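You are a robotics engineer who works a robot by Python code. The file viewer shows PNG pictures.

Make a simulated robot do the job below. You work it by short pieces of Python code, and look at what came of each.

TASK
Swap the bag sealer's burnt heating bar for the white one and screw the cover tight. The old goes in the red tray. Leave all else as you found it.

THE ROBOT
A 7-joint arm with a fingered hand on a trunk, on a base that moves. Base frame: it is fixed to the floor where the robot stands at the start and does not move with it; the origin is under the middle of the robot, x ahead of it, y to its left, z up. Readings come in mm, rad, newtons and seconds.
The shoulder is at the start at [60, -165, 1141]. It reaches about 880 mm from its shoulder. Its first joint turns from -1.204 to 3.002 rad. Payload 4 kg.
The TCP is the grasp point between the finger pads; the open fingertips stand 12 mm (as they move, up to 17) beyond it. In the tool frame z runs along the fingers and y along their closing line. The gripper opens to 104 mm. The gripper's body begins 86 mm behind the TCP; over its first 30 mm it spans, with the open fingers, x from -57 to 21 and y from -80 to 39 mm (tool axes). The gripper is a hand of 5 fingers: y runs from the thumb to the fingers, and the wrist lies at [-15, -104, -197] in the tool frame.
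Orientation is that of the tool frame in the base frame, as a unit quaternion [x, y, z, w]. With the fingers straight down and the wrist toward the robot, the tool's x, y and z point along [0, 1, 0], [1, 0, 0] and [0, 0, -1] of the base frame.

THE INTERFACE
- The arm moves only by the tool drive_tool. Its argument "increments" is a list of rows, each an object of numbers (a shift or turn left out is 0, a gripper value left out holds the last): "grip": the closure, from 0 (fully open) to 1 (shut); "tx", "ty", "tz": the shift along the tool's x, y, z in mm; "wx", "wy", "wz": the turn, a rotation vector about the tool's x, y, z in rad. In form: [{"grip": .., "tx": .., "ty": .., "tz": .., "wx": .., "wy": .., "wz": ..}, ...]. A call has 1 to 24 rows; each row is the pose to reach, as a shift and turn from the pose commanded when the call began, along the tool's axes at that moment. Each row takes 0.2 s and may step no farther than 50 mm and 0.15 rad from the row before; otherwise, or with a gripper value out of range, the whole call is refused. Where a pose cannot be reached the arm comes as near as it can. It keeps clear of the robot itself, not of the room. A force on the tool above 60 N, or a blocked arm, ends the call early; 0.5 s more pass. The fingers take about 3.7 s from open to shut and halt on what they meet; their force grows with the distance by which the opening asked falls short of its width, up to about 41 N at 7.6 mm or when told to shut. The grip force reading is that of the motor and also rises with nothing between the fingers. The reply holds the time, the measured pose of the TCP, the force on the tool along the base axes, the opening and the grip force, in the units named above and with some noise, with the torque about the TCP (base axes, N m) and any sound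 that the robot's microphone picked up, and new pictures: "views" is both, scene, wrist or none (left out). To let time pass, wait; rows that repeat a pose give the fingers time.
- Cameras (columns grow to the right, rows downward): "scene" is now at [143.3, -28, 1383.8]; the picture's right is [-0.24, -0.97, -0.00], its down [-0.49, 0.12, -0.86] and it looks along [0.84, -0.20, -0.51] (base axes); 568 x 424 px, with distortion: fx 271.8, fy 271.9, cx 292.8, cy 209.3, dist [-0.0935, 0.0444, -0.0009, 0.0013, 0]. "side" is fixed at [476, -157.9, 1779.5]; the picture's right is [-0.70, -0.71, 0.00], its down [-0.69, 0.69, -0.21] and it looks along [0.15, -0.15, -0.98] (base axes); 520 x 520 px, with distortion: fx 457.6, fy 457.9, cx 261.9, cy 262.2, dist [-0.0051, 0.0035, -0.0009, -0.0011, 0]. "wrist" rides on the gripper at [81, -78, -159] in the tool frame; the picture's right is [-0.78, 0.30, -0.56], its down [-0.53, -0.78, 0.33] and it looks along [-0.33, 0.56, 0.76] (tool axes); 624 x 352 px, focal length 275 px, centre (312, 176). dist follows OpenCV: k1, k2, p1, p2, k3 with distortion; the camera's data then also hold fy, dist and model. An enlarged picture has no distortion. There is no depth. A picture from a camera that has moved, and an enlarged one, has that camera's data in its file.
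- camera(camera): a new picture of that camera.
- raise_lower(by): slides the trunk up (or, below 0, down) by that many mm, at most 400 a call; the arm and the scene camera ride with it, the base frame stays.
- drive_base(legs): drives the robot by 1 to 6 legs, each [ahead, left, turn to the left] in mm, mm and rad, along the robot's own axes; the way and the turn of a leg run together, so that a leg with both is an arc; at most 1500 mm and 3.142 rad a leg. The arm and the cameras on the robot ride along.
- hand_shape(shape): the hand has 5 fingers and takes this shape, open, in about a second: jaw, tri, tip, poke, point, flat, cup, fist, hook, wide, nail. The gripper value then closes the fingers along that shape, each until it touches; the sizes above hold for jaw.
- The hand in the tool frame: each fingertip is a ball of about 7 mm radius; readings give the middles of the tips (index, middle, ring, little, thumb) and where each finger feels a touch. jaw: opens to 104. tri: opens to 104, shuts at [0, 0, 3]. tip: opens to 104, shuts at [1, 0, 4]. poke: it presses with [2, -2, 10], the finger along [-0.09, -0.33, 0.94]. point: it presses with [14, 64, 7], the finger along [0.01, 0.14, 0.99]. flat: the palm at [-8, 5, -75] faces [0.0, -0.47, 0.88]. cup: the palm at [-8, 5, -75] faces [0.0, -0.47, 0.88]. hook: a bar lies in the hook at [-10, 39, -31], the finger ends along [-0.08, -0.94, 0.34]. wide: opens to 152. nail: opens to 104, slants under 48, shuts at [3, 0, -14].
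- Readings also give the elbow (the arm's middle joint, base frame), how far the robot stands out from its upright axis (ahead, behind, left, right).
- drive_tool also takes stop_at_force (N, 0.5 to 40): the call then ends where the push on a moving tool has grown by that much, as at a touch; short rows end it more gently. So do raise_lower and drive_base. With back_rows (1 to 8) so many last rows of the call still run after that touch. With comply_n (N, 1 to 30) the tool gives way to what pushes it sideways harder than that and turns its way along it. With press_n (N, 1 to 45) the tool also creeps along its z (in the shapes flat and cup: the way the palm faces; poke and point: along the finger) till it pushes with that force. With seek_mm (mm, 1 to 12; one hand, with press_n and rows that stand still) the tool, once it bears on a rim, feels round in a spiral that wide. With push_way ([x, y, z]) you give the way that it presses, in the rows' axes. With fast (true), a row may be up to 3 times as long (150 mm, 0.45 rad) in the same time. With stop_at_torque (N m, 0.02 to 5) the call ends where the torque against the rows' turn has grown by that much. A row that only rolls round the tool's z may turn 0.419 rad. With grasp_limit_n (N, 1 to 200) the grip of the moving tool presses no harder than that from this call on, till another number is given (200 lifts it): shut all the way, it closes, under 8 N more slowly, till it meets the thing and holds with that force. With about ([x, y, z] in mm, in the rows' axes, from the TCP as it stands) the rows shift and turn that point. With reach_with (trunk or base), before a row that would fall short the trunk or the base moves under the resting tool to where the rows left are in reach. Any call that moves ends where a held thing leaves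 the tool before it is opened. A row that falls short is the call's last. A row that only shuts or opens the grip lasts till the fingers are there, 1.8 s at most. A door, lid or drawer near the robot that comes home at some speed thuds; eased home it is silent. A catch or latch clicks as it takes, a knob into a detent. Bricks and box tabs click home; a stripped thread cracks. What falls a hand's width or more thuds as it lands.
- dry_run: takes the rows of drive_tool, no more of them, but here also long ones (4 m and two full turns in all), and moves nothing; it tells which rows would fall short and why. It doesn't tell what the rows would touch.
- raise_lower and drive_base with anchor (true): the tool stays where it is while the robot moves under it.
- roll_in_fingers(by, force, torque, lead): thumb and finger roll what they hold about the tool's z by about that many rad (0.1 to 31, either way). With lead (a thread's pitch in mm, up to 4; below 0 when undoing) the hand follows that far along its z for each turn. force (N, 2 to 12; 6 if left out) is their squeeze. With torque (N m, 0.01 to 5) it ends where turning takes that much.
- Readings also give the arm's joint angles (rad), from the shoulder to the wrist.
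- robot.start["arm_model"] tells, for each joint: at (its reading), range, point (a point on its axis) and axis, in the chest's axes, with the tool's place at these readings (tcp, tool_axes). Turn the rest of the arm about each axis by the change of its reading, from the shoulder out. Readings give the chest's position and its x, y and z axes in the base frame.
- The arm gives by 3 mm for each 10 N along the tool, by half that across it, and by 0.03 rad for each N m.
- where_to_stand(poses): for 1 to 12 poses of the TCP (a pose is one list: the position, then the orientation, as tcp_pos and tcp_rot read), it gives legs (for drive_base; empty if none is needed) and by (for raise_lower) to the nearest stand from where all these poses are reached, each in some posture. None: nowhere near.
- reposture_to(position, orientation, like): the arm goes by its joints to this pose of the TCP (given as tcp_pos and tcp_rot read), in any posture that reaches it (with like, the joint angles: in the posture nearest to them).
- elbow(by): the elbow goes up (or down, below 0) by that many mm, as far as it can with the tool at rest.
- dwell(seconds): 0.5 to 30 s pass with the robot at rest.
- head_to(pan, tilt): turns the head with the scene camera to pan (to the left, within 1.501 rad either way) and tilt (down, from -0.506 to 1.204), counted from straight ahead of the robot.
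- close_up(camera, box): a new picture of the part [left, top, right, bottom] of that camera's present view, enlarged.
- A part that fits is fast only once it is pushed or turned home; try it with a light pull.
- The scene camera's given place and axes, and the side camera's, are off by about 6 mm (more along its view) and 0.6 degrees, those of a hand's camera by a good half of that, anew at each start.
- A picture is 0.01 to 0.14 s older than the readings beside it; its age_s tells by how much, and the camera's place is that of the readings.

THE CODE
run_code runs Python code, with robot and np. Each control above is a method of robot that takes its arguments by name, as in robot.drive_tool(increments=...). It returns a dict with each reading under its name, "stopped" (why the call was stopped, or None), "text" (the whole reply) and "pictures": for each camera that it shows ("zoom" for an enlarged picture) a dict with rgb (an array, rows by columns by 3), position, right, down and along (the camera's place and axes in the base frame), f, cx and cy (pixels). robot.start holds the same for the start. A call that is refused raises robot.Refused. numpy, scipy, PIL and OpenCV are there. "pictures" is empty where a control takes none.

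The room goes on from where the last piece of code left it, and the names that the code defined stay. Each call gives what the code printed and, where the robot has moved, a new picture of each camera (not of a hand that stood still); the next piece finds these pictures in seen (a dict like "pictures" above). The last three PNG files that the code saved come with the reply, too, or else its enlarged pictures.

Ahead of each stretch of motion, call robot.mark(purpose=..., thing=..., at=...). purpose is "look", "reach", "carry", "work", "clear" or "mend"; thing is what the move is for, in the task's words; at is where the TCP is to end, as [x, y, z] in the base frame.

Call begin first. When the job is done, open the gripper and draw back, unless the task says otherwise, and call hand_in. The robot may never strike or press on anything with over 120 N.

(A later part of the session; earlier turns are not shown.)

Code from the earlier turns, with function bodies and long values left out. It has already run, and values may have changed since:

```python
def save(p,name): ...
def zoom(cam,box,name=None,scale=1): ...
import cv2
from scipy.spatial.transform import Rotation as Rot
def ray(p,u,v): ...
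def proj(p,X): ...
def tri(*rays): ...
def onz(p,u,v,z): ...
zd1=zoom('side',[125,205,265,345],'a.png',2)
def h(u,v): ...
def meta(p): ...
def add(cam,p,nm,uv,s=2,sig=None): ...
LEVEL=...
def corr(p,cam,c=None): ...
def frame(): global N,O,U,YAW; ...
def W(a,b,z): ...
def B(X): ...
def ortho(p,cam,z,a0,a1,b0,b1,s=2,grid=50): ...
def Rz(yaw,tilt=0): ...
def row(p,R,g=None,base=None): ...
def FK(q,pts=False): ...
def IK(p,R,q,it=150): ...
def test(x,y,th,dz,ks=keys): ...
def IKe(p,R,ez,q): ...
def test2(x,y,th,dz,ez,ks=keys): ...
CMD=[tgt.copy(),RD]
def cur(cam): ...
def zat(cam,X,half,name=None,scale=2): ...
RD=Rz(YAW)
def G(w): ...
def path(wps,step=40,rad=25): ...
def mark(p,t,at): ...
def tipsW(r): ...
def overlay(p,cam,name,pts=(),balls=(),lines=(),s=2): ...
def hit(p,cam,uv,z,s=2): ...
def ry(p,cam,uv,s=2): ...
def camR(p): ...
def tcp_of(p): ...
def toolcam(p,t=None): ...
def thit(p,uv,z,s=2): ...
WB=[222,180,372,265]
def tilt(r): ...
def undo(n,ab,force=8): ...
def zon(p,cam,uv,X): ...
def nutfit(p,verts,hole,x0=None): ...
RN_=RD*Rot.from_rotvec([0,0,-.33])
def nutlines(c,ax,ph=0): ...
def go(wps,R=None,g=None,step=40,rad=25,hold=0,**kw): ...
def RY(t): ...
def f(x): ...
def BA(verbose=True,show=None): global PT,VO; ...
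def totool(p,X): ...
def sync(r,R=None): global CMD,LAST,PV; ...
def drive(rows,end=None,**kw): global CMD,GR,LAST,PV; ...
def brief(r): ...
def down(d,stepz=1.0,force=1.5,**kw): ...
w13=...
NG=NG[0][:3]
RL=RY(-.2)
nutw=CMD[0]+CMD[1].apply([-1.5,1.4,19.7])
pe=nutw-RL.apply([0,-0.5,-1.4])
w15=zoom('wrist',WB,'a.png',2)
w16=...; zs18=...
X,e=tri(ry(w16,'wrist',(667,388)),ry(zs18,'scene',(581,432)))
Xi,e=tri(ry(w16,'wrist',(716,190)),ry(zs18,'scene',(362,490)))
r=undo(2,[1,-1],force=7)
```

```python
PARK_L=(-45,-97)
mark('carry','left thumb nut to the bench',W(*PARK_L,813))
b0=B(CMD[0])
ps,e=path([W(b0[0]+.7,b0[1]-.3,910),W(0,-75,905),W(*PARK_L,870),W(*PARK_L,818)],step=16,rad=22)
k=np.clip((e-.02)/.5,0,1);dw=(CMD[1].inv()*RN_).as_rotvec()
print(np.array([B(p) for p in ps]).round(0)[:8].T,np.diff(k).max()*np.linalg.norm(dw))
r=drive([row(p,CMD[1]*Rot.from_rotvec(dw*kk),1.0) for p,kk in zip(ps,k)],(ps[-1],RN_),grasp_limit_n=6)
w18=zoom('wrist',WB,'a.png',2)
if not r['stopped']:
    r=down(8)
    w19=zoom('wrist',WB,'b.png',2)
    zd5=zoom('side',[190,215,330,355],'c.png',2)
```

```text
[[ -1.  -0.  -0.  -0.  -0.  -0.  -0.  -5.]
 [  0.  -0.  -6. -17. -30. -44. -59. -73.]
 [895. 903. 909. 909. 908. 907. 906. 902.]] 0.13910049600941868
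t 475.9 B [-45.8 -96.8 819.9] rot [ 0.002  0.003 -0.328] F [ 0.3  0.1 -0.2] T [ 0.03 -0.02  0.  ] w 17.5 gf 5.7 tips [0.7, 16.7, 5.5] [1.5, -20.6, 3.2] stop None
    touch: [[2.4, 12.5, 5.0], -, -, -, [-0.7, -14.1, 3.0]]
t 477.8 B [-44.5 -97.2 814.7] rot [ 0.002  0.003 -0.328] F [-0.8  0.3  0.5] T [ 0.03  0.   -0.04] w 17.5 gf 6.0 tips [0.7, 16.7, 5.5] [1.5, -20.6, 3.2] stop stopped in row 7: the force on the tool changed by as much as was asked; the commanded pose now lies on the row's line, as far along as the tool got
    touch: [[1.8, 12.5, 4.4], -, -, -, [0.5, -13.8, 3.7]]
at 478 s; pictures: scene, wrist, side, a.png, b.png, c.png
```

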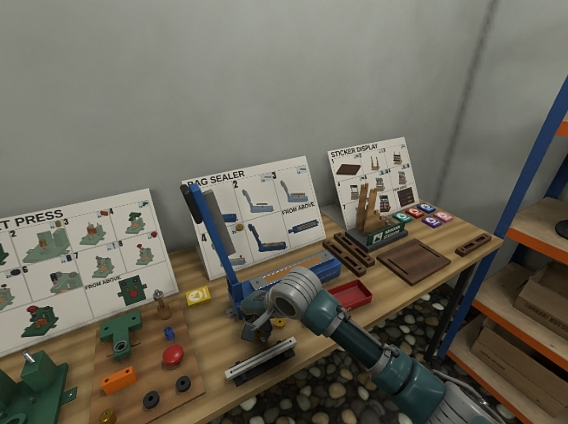

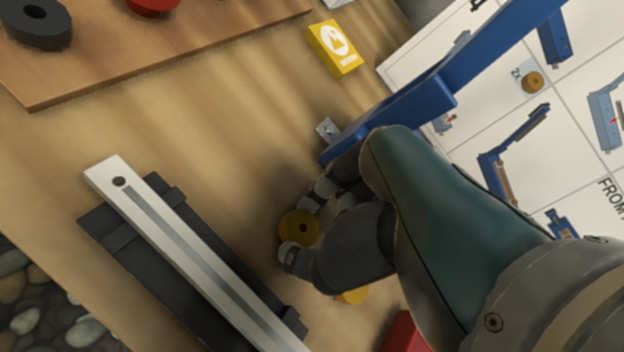

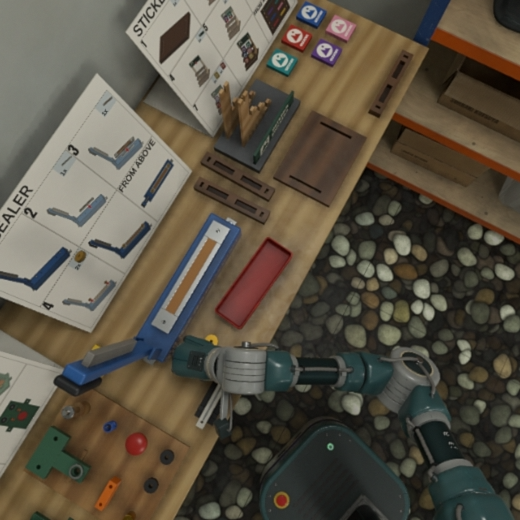

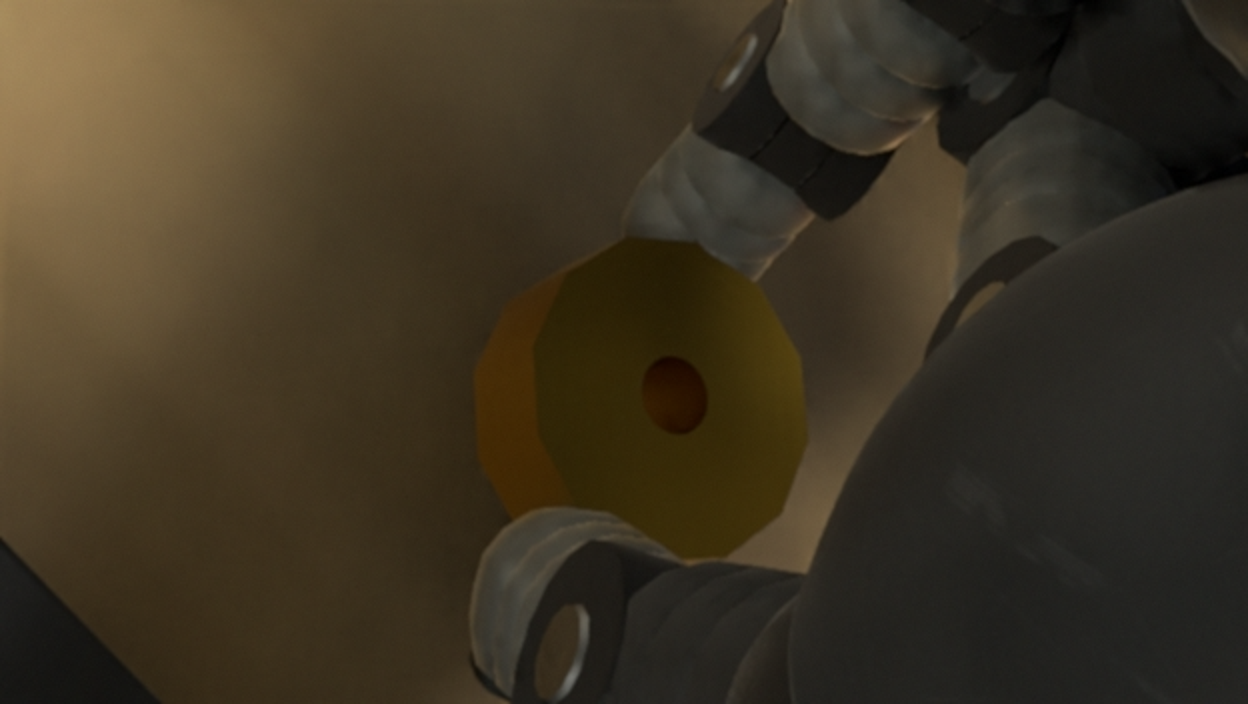

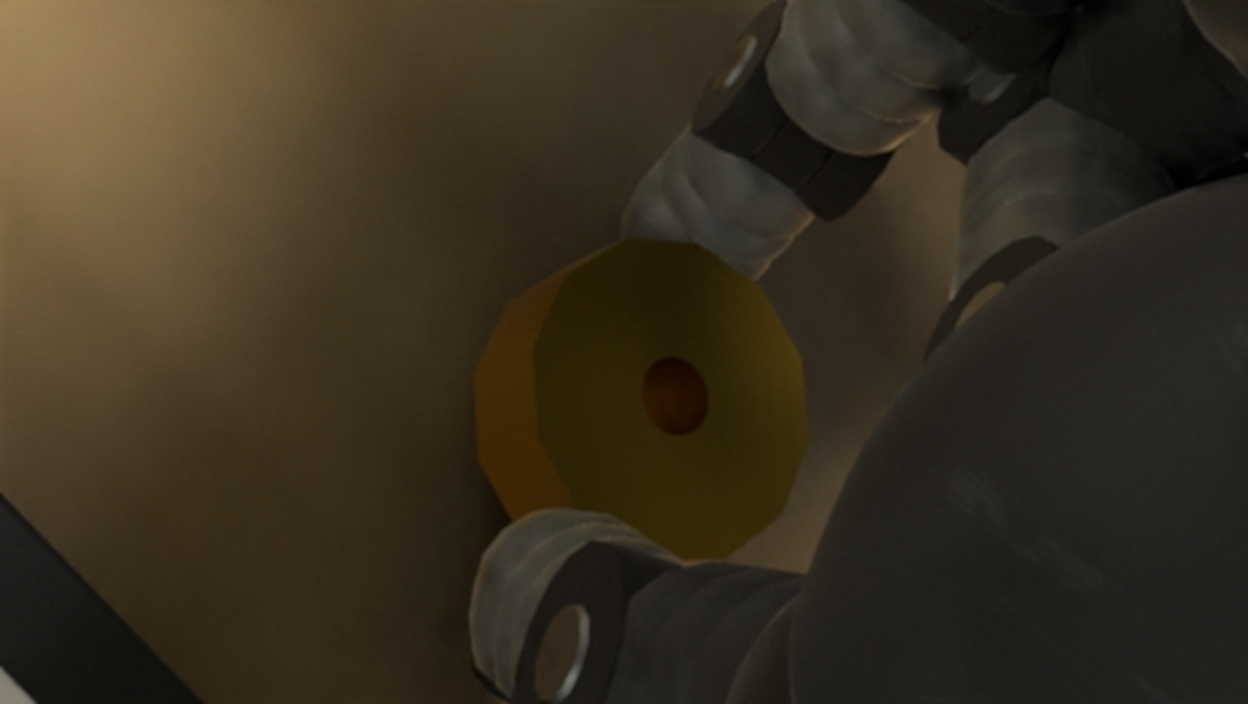

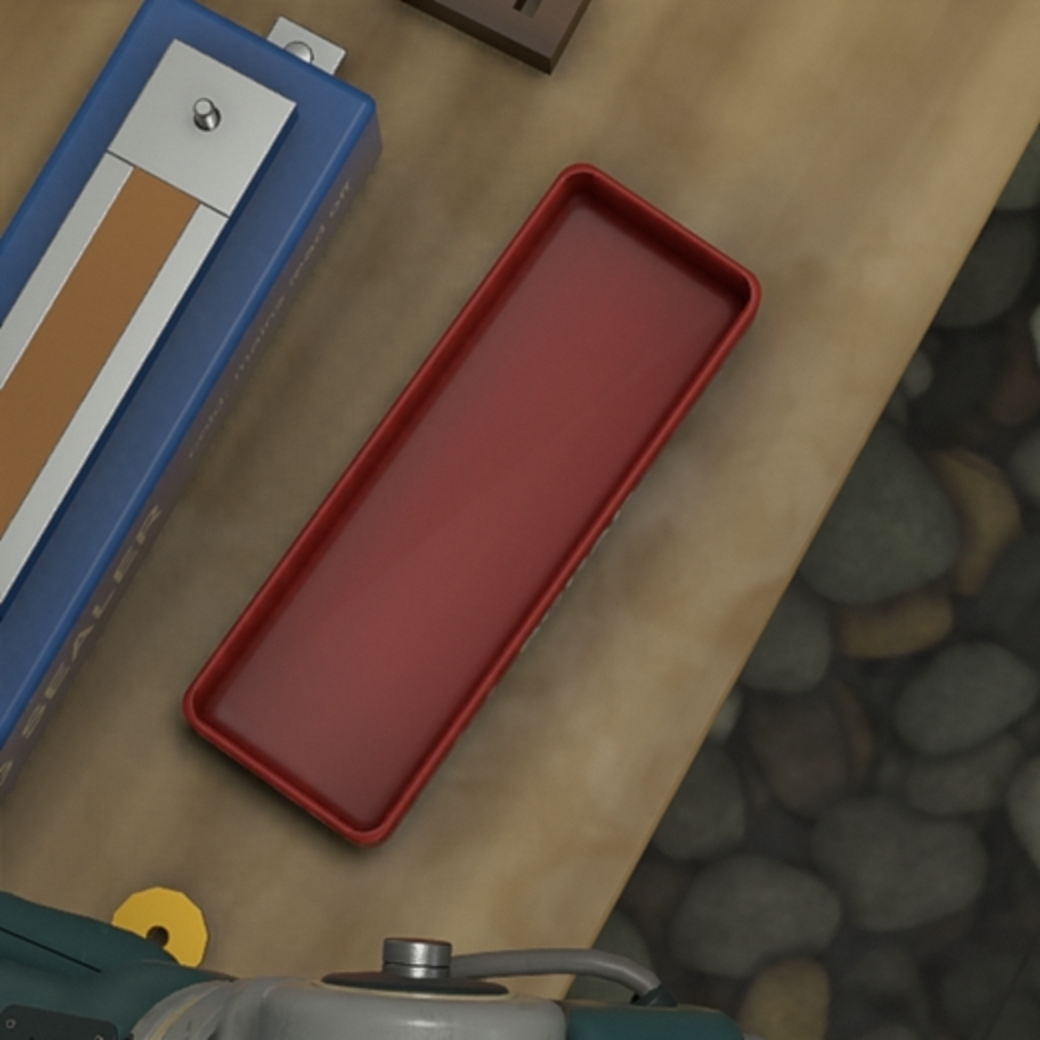

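```python
tr=[hit(zd5,'side',uv,827.5) for uv in [(395,822),(745,325),(200,680),(555,185),(215,735),(345,830),(605,178),(735,268)]];print(np.round(tr,1))
tr0=[hit(zd1,'side',uv,827.5) for uv in [(842,872),(1030,555),(636,755),(940,248),(650,818),(785,897)]];print(np.round(tr0,1))
POSE_L=[CMD[0].copy(),CMD[1]]
mark('clear','left thumb nut',CMD[0]+[0,0,55])
r=drive([dict(grip=G(38))],tuple(CMD))
w20=zoom('wrist',WB,'a.png',2)
fm=(tr[0]+tr[1])/2;ang=np.arctan2(*(tr[1]-tr[0])[[1,0]]);print(fm,ang)
mark('mend','red tray, pushed out of place by the nut',W(fm[0],fm[1],824))
r=go([W(*PARK_L,872),W(fm[0],fm[1],868)],RY(-ang),step=35,rad=35)
r=robot.hand_shape(shape='tri');brief(r);print(r['fingertips']);LAST=r
zs20=zat('scene',W(fm[0],fm[1],870),45,'b.png')
```

```text
[[  72.8 -140.7  827.5]
 [ 246.3 -158.6  827.5]
 [  80.6  -72.7  827.5]
 [ 256.1  -90.2  827.5]
 [  69.2  -84.2  827.5]
 [  64.  -129.5  827.5]
 [ 265.  -102.   827.5]
 [ 259.8 -148.   827.5]]
[[  73.9 -128.4  827.5]
 [ 178.4 -130.7  827.5]
 [  74.1  -61.1  827.5]
 [ 245.   -63.6  827.5]
 [  60.7  -73.6  827.5]
 [  60.  -117.9  827.5]]
t 479.3 B [-44.5 -97.2 814.7] rot [ 0.002  0.003 -0.328] F [-0.2 -0.2  0.5] T [-0.01 -0.02  0.01] w 38.7 gf 0.0 tips [-0.3, 27.1, 4.8] [-0.2, -26.7, 3.0] stop None
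    mean force: [-0.29, -0.03, 0.28]
[ 159.52  -149.627  827.5  ] -0.10301972022727306
t 482.0 B [ 160.4 -148.8  868.5] rot [-0.002 -0.003  0.104] F [-0.6  0.1  0.4] T [ 0.03 -0.01 -0.03] w 38.7 gf 0.1 tips [-0.3, 27.1, 4.8] [-0.2, -26.7, 3.0] stop None
t 482.9 B [ 160.2 -148.8  868.5] rot [-0.002 -0.003  0.102] F [0.8 0.5 0.7] T [0. 0. 0.] w 93.4 gf 0.1 tips [7.6, 58.1, 3.4] [-0.3, -59.2, 2.0] stop None
[[7.6, 58.1, 3.4], [-9.5, 54.4, 4.8], [-24.3, -7.4, -55.9], [-37.0, -8.2, -62.2], [-0.3, -59.2, 2.0]]
at 484 s; pictures: scene, wrist, side, a.png, b.png
```

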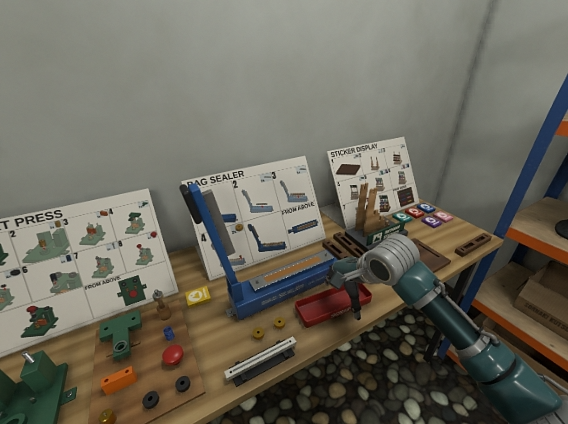

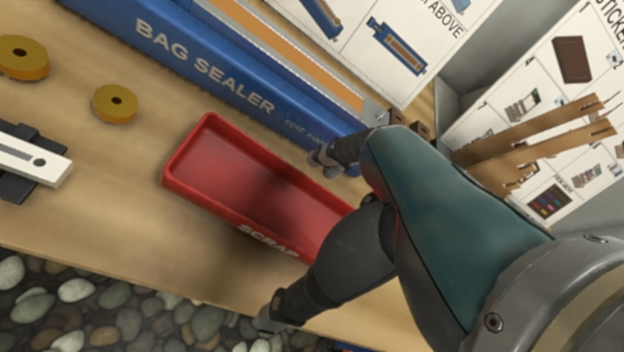

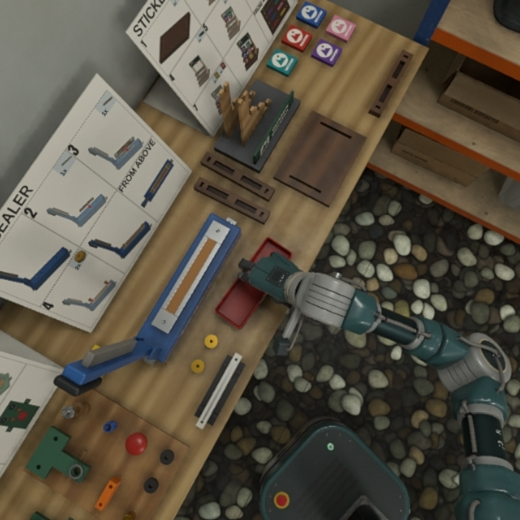

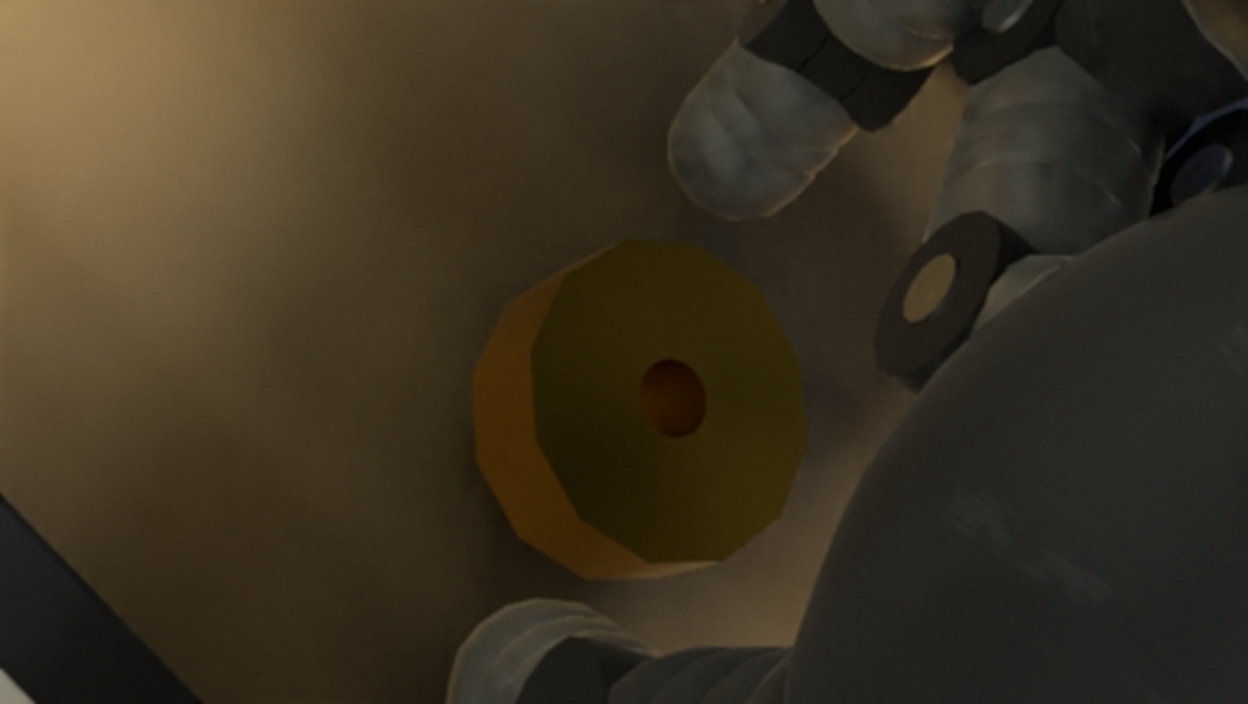

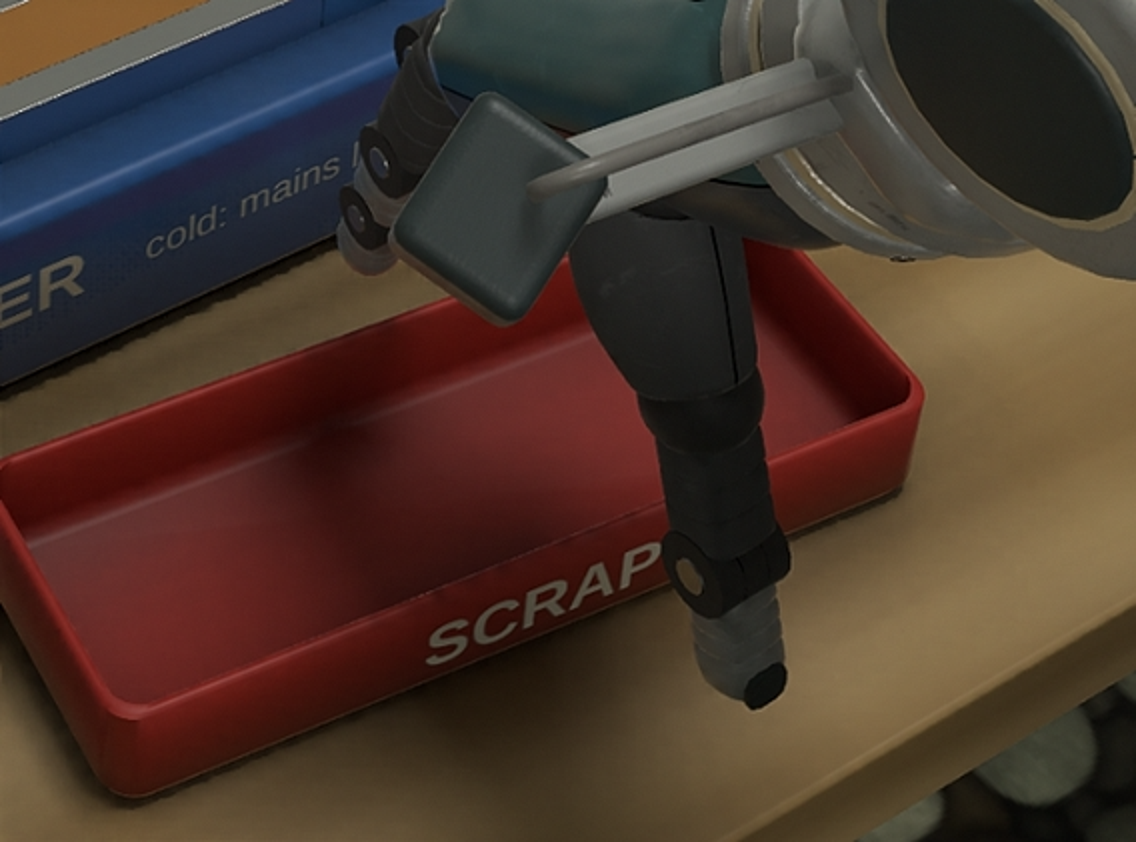

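```python
r=go([W(160.2,-148.2,823)],RY(.103),G(14),step=4,stop_at_force=6,grasp_limit_n=9)
print(r['fingertips'])
if not r['stopped']:
    r=drive([dict(grip=1.0)],tuple(CMD),grasp_limit_n=9);print(r['fingertips'])
    w21=zoom('wrist',WB,'a.png',2)
    mark('mend','slide the red tray back to its place',W(158.5,-124,823))
    r=go([W(158.5,-124,823)],RY(.01),step=6,stop_at_force=10)
    w22=zoom('wrist',[100,80,400,250],'b.png',2)
    zs21=zat('scene',W(160,-110,830),55,'c.png')
```

```text
t 489.8 B [ 160.1 -148.3  821.5] rot [-0.002 -0.003  0.102] F [ 0.5 -0.2 -0.4] T [-0.01 -0.01  0.03] w 13.5 gf 0.1 tips [8.8, 14.3, 3.7] [0.5, -14.9, 4.1] stop None
[[8.8, 14.3, 3.7], [-8.5, 12.9, 4.2], [-24.3, -7.4, -55.9], [-37.0, -8.2, -62.2], [0.5, -14.9, 4.1]]
t 491.4 B [ 160.1 -148.3  821.6] rot [-0.002 -0.003  0.102] F [ 0.6 -0.3 -0.5] T [-0.01  0.    0.01] w 0.0 gf 9.4 tips [7.6, 5.6, 3.8] [-0.1, -7.6, 3.0] stop None
    mean force: [0.33, 0.07, 0.27]
    touch: [[7.0, 0.8, 3.8], [-9.6, 0.5, 4.6], -, -, [-0.1, -1.9, 2.9]]
[[7.6, 5.6, 3.8], [-9.2, 6.2, 4.8], [-24.2, -7.0, -60.9], [-35.2, -7.3, -66.0], [-0.1, -7.6, 3.0]]
t 493.2 B [ 159.5 -124.2  822.5] rot [ 0.004 -0.001  0.01 ] F [-0.5 -0.2 -0.3] T [ 0.02 -0.01  0.  ] w 0.0 gf 9.0 tips [8.7, 7.4, 4.1] [-0.1, -7.6, 3.0] stop None
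    touch: [[9.0, 1.5, 3.7], [-9.1, 1.5, 3.5], -, -, [0.0, -2.8, 2.8]]
at 493 s; pictures: scene, wrist, side, a.png, b.png, c.png
```

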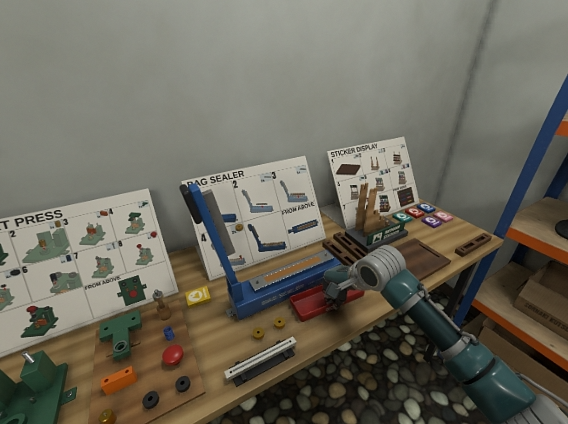

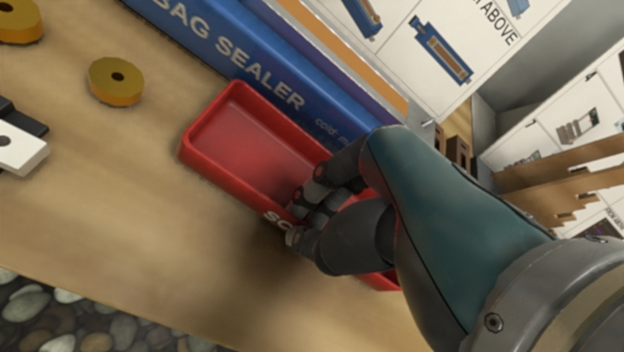

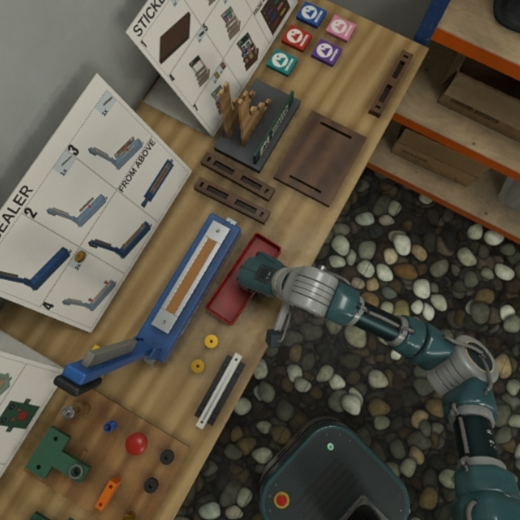

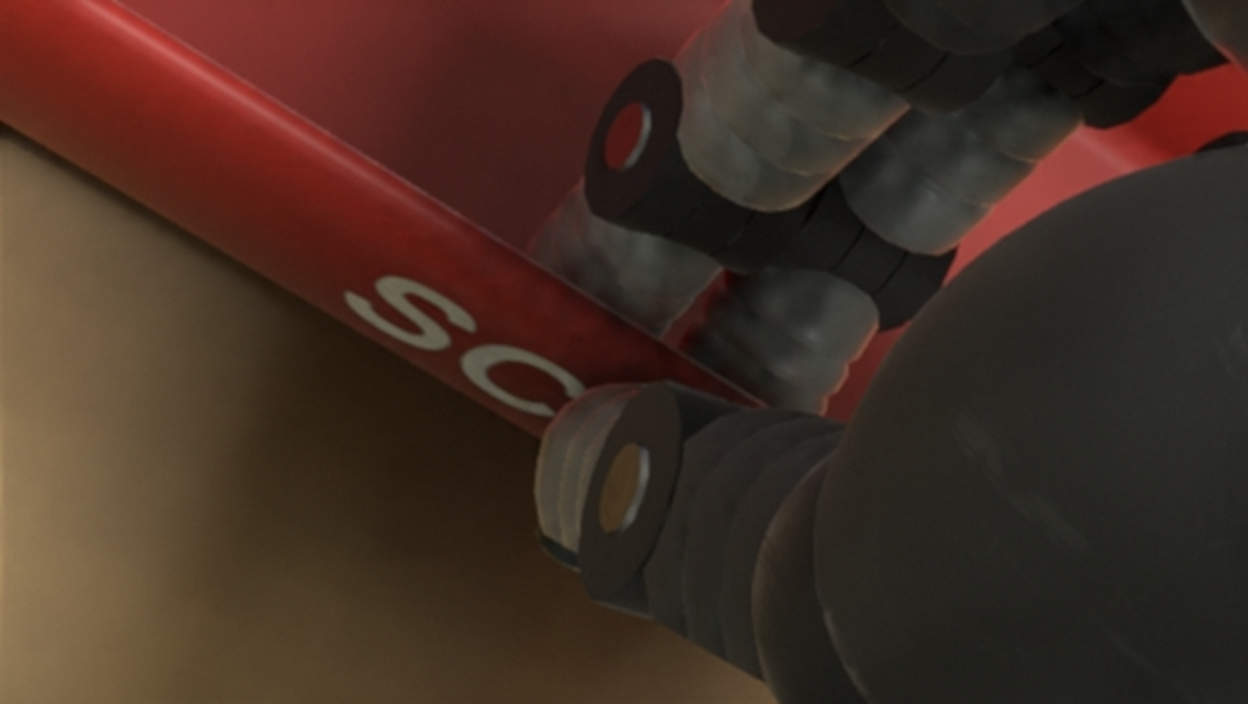

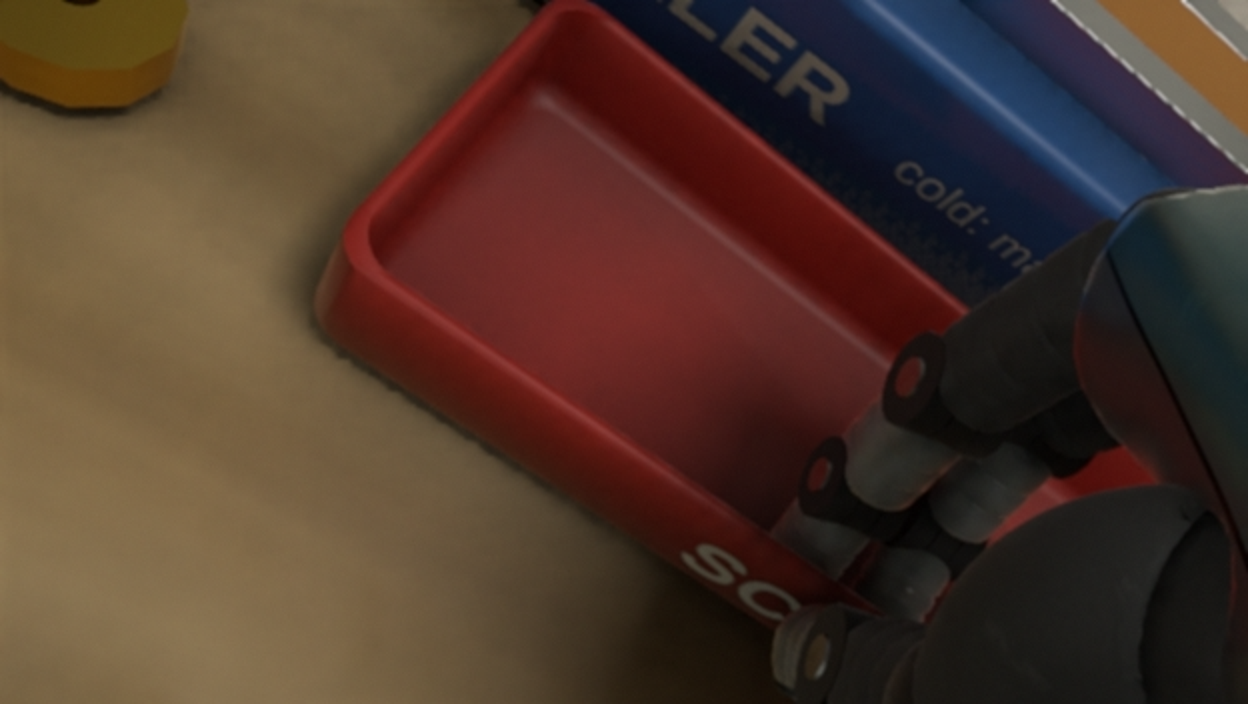

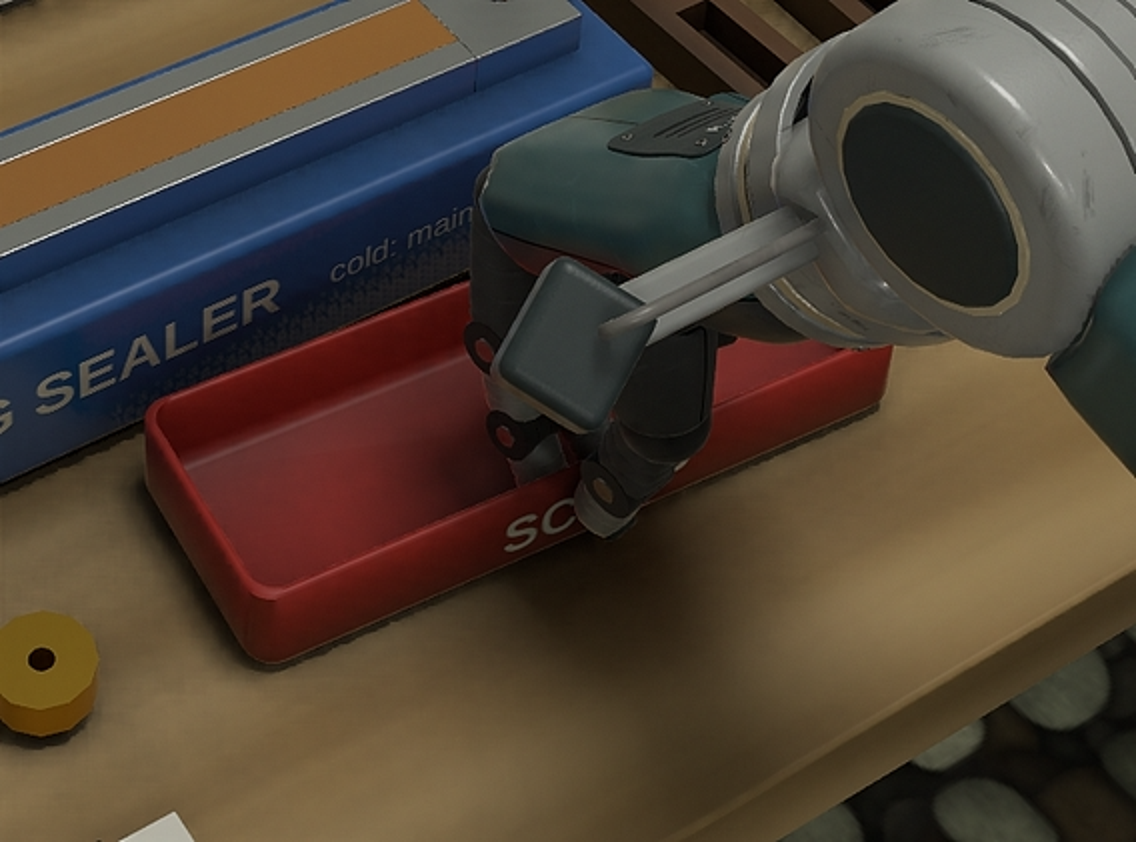

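```python
mark('clear','red tray',CMD[0]+[0,0,50])
r=drive([dict(grip=G(14))],tuple(CMD))
mark('reach','cover of the bag sealer',W(108.4,0,869))
r=go([W(158.5,-124,898),W(108.4,0,903),W(108.4,0,885)],RD,G(52),step=24,rad=30)
w23a=zoom('wrist',[40,70,190,155],'a.png',2)
w23b=zoom('wrist',WB,'b.png',2)
zs22=zat('scene',W(108,0,875),50,'c.png')
```

```text
t 494.7 B [ 159.3 -123.9  822.7] rot [0.004 0.002 0.01 ] F [-0.1 -0.1  0.5] T [0.02 0.02 0.01] w 12.2 gf 0.2 tips [9.2, 13.8, 3.9] [-0.1, -14.8, 3.0] stop None
    mean force: [0.0, -0.15, -0.07]
t 497.6 B [107.9  -0.1 885.6] rot [-0.002  0.001  0.001] F [ 0.3 -0.4  0.3] T [-0.01  0.   -0.02] w 50.9 gf 0.1 tips [9.6, 33.1, 4.1] [-0.1, -34.2, 3.3] stop None
at 498 s; pictures: scene, wrist, side, a.png, b.png, c.png
```

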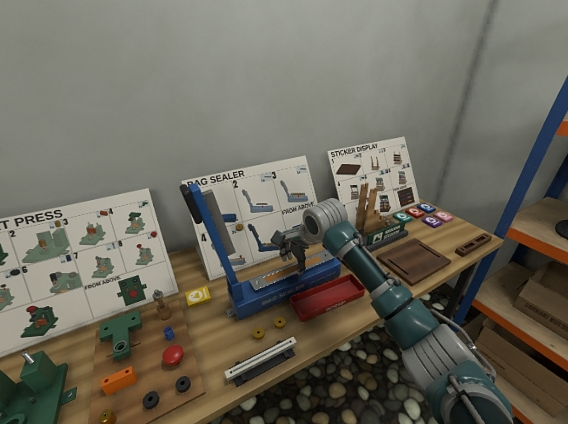

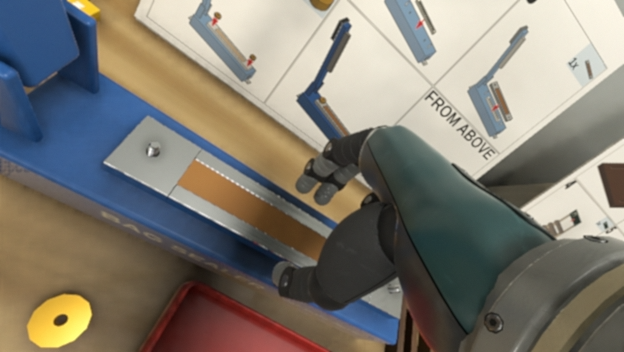

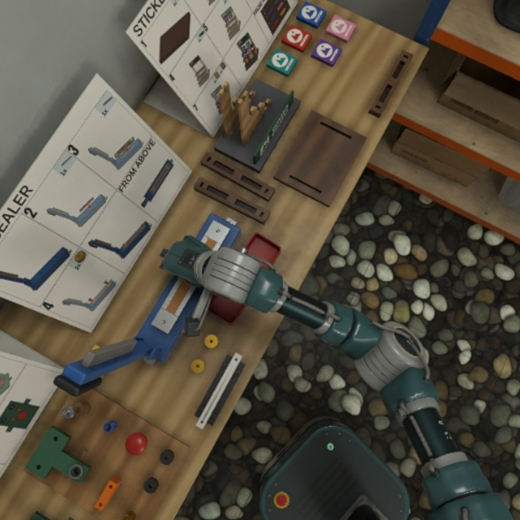

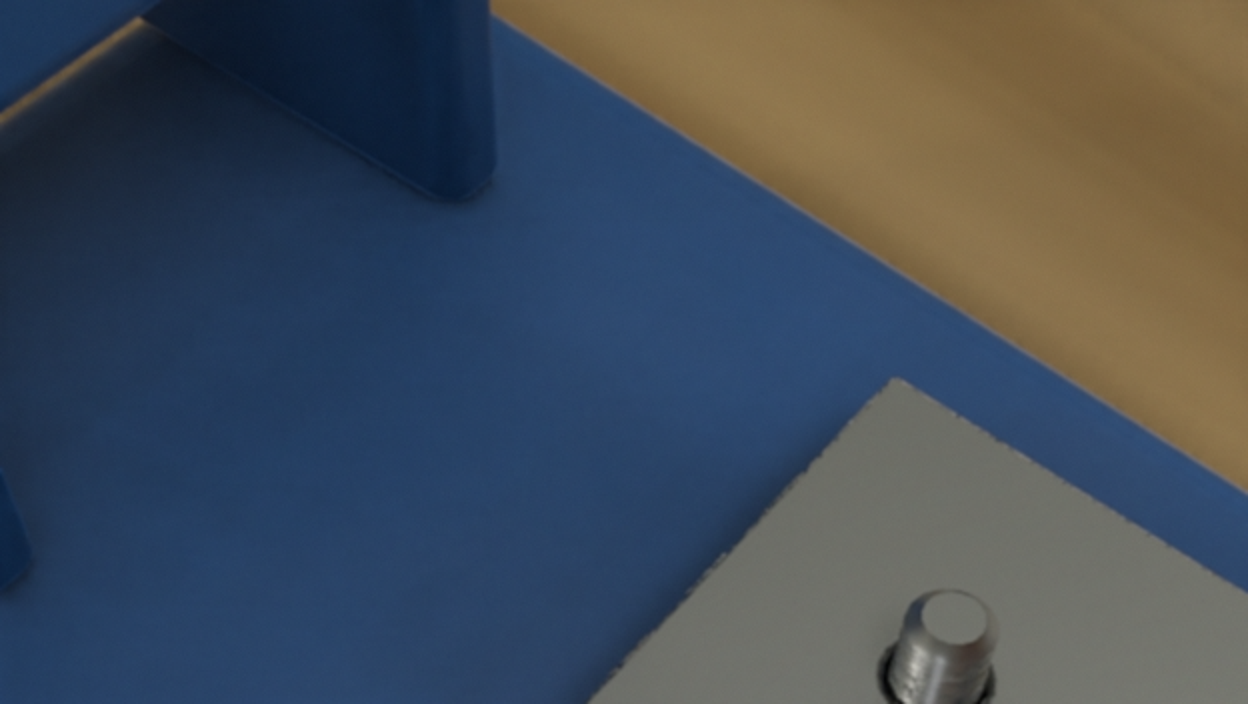

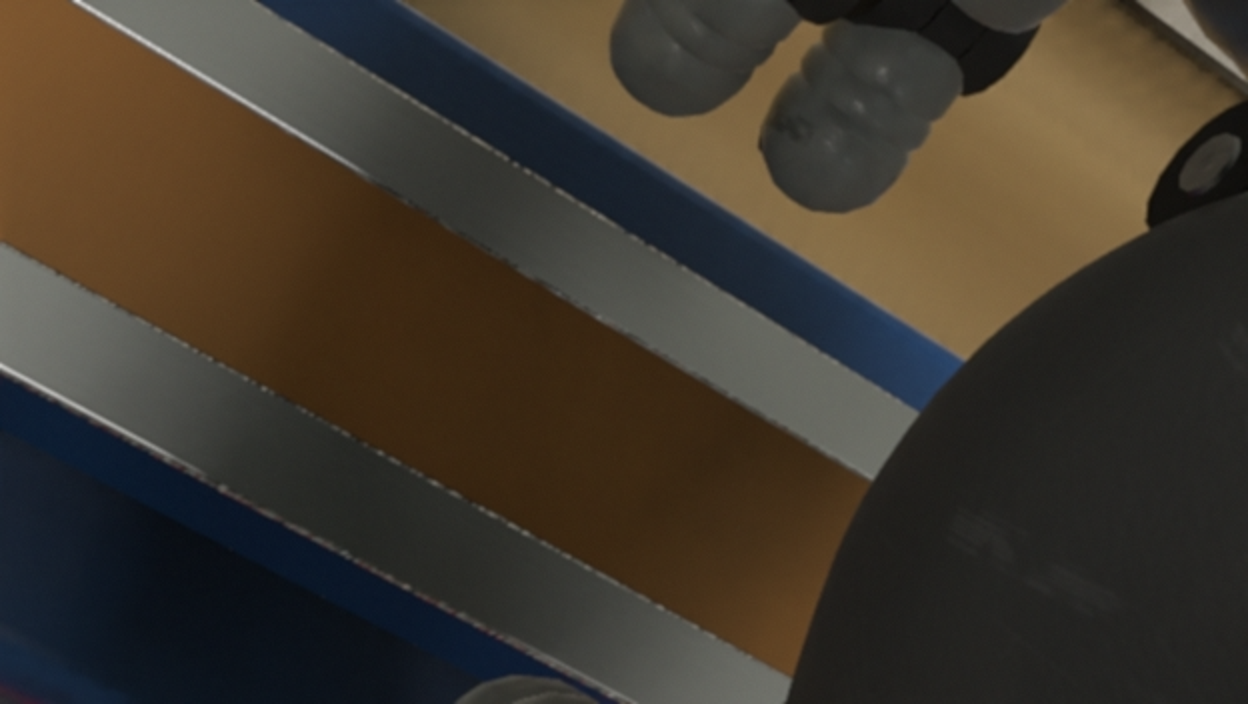

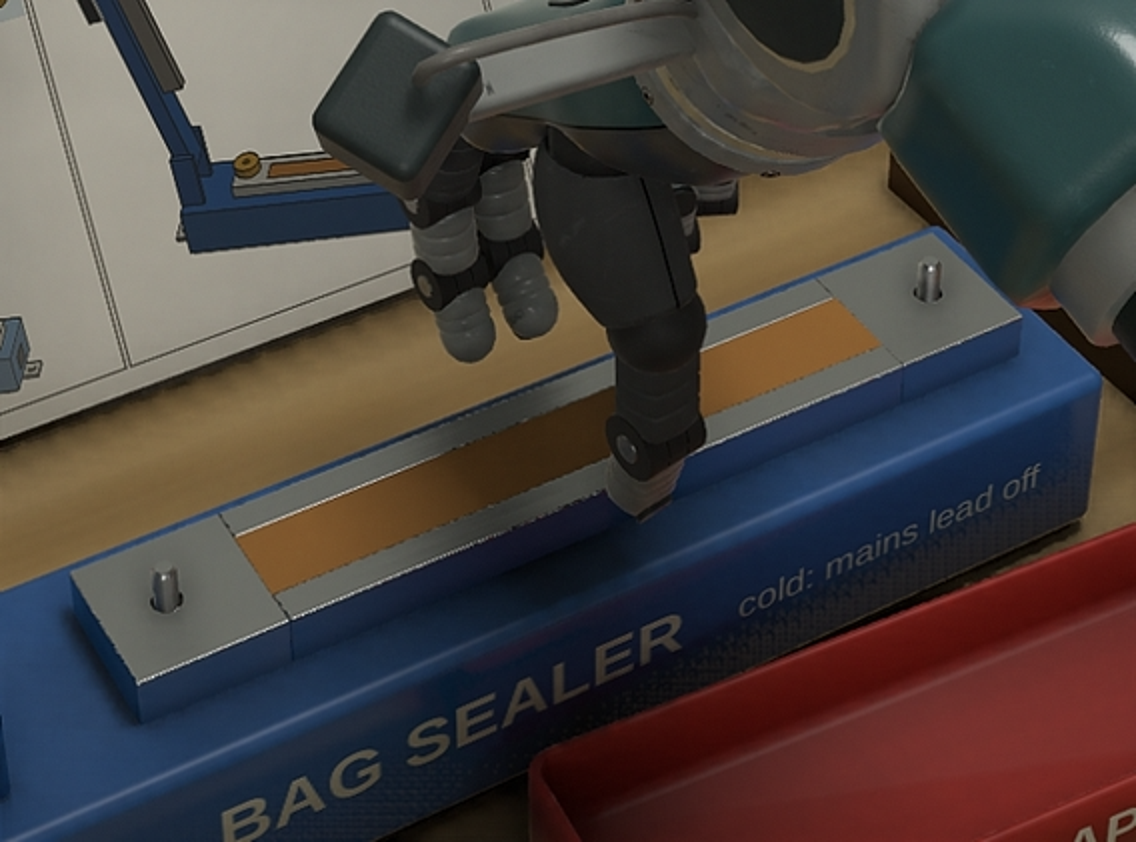

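```python
WL=[85,100,245,190];WR=[345,258,449,317]
w23l=zoom('wrist',[85,110,245,200],'a.png',2)
w23r=zoom('wrist',WR,'b.png',2)
zsl=zat('scene',W(0,0,872),16)
zsr=zat('scene',W(216,0,872),16)
save(np.hstack([zsl['rgb'],zsr['rgb']]),'c.png')
print([thit(w23b,uv,17.2).round(1) for uv in[(258,0),(918,410),(0,365),(620,698)]])
```

```text
[array([43.3, 20.1, 17.2]), array([-34.9,  20.2,  17.2]), array([ 47.9, -19.6,  17.2]), array([-13.5, -19.6,  17.2])]
at 498 s; pictures: a.png, b.png, c.png
```

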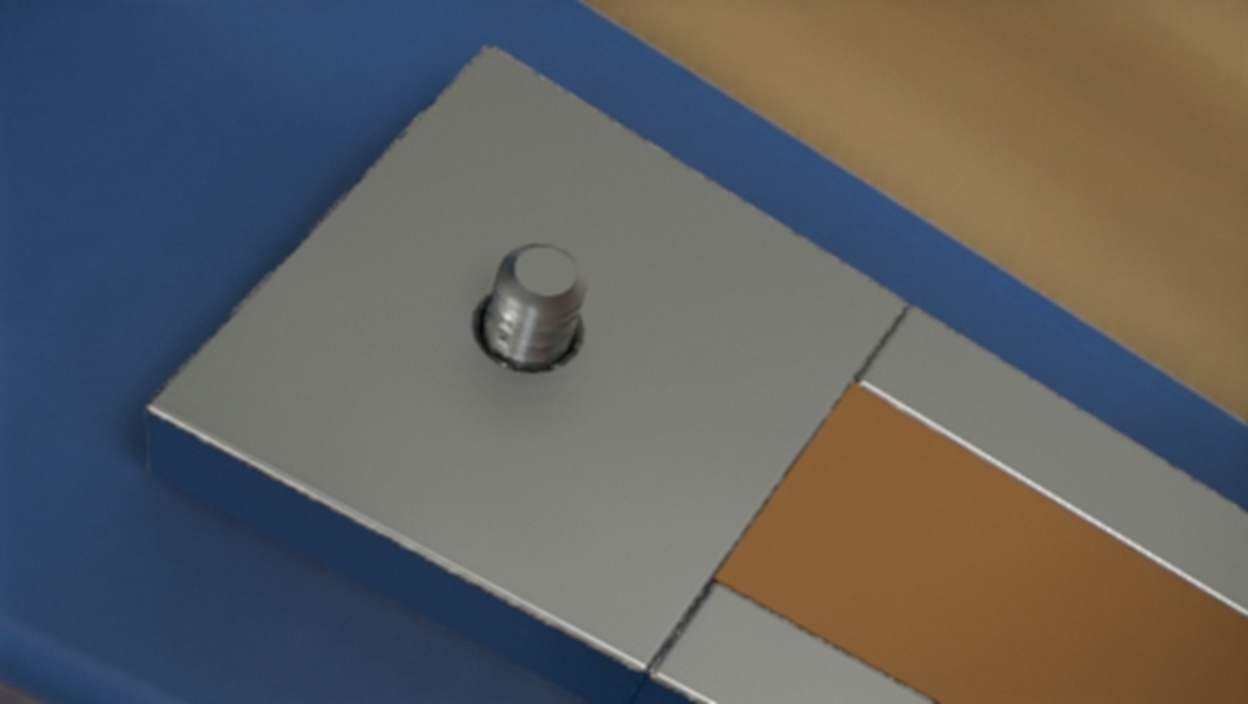

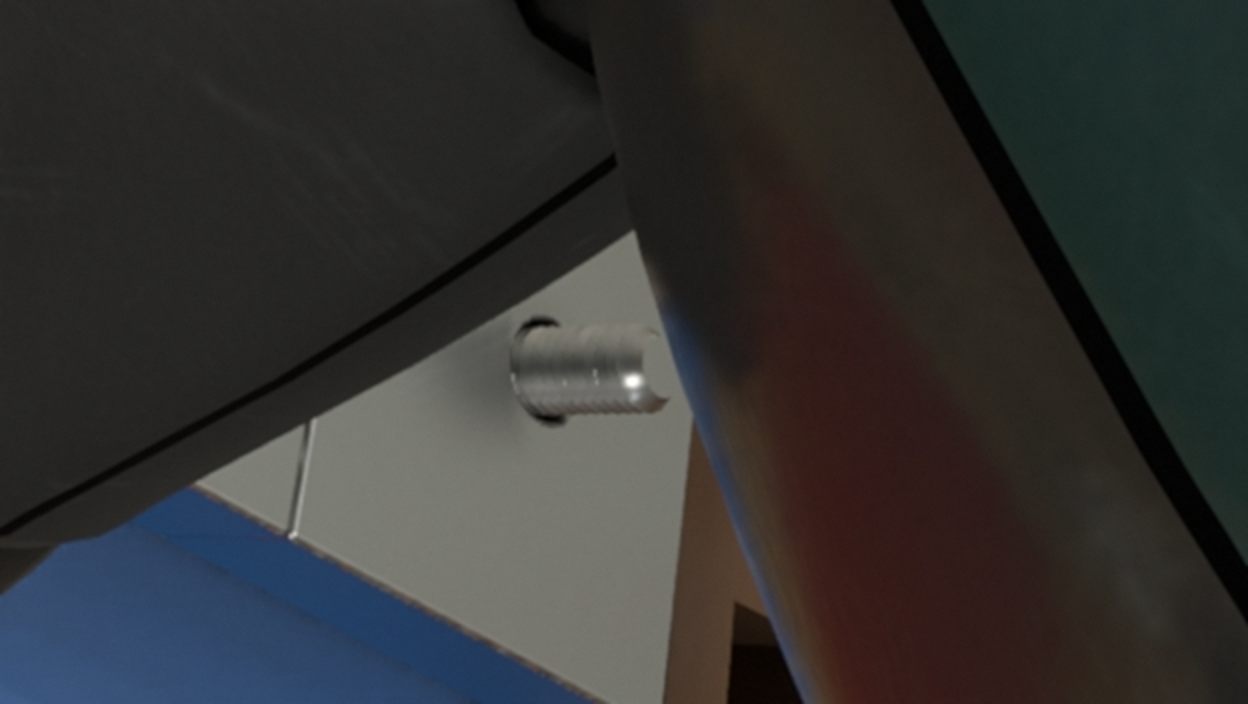

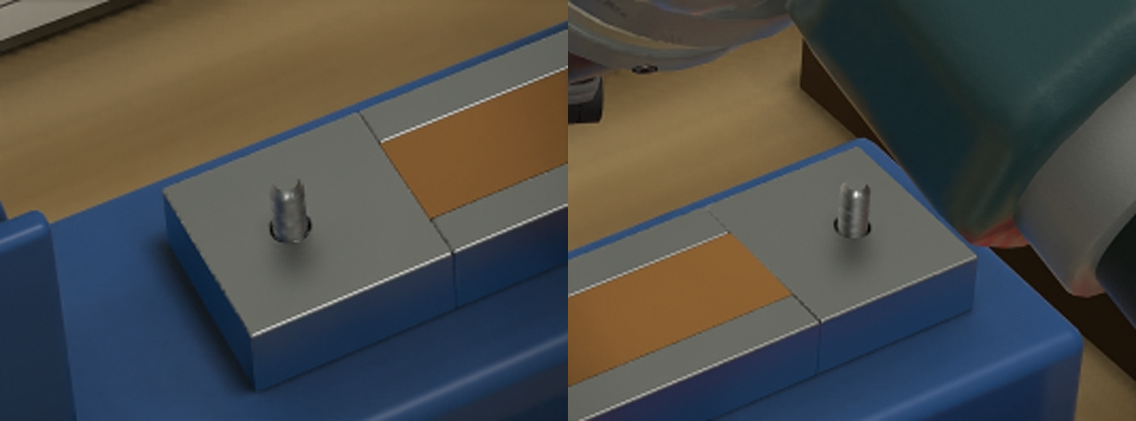

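```python
print(thit(w23l,(528,330),17.2),thit(w23l,(547,270),7.5),thit(w23r,(546,371),17.2))
for p,l in [(w23l,[('covLback',(490,43)),('covLfront',(146,407)),('seamLb',(910,305)),('seamLf',(649,673)),('studL',(547,270))]),(w23r,[('seamRf',(291,536)),('studR',(662,366))])]:
    for nm,a in l: add('wrist',p,nm,a,sig=1)
add('scene',zsl,'studL',(287,181),s=1,sig=1);add('scene',zsr,'studR',(855-568,183),s=1,sig=1);add('side',zd5,'studR',(203,108))
add('scene',zsl,'seamLf',(452,252),s=1);add('scene',zsl,'covLfront',(252,337),s=1);add('scene',zsr,'seamRf',(820-568,321),s=1)
LEVEL.append(['studL','studR']);BA(show=['studL','studR','nutL','nutR','seamLf'])
xl=thit(w23l,(528,330),17.2)[0]
pe=CMD[0]+CMD[1].apply([xl-107.8,0.9,0]);pe[2]=868.6;print(B(pe))
r=go([pe],RD,G(48),step=5,stop_at_force=3)
r=drive([dict(grip=1.0)],tuple(CMD),grasp_limit_n=14);print(r['fingertips'])
def views(n=None,sc=True):
    d={'l':zoom('wrist',WL,'a.png',2),'m':zoom('wrist',WB,'b.png',2),'r':zoom('wrist',WR)}
    d['sl']=zat('scene',W(0,0,872),16);d['sr']=zat('scene',W(216,0,872),16);d['sm']=zat('scene',W(108,0,872),20)
    save(np.vstack([np.hstack([d['sl']['rgb'],d['sr']['rgb']]),np.hstack([d['sm']['rgb'],cv2.resize(d['r']['rgb'],(568,421))])]),'c.png')
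    return d
V1=views()
```

```text
[106.339  -0.373  17.2  ] [106.537   0.42    7.5  ] [-109.835    0.276   17.2  ]
cost 38.042586588000084 180
scene [ 4.615 -0.886  7.713] [0.253 0.085 0.236] sd [1.279 1.674 1.573] [0.127 0.102 0.089]
side [-0.984  3.904 -9.74 ] [-0.121 -0.132  0.019] sd [2.24  2.243 2.01 ] [0.134 0.134 0.103]
wrist [ 3.833 -1.553 -2.194] [-0.049  0.219  0.152] sd [0.59  0.612 0.858] [0.103 0.098 0.105]
nutL [  0.7  -0.5 883.1] [0.7 0.6 0.8]
nutR [216.3  -0.4 883.2] [0.6 0.5 0.8]
seamLf [ 22.8 -20.1 867.9] [0.6 0.5 0.8]
studL [  0.9  -0.6 879. ] [0.7 0.6 0.9]
studR [216.2  -0.3 878.9] [0.7 0.5 0.9]
[('wrist', 'nutR', array([0.41, 0.53])), ('wrist', 't2', array([-0.01,  0.74])), ('wrist', 'rimc', array([ 0.69, -0.04])), ('scene', 'rimc', array([0.92, 0.51])), ('wrist', 'rimc', array([-0.05, -0.5 ]))]
[109.677   0.855 868.6  ]
t 499.0 B [108.8   1.5 870.6] rot [-0.002  0.001  0.001] F [-0.3  0.2 -0.2] T [-0.02  0.01 -0.01] w 48.7 gf 0.0 tips [8.9, 31.2, 4.1] [-0.6, -31.9, 3.1] stop None
t 500.6 B [109.1   1.3 870.4] rot [-0.002  0.001  0.001] F [ 1.3 -0.2 -0.2] T [0.01 0.02 0.  ] w 35.3 gf 13.9 tips [8.4, 24.2, 3.2] [0.2, -26.1, 3.6] stop None
    mean force: [-0.25, 0.15, -0.22]
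    touch: [[9.4, 19.2, 3.7], [-9.3, 18.9, 2.5], -, -, [0.0, -21.5, 2.8]]
[[8.4, 24.2, 3.2], [-9.5, 24.7, 3.1], [-24.4, -7.5, -60.7], [-36.2, -8.5, -66.3], [0.2, -26.1, 3.6]]
at 501 s; pictures: scene, wrist, side, a.png, b.png, c.png
```

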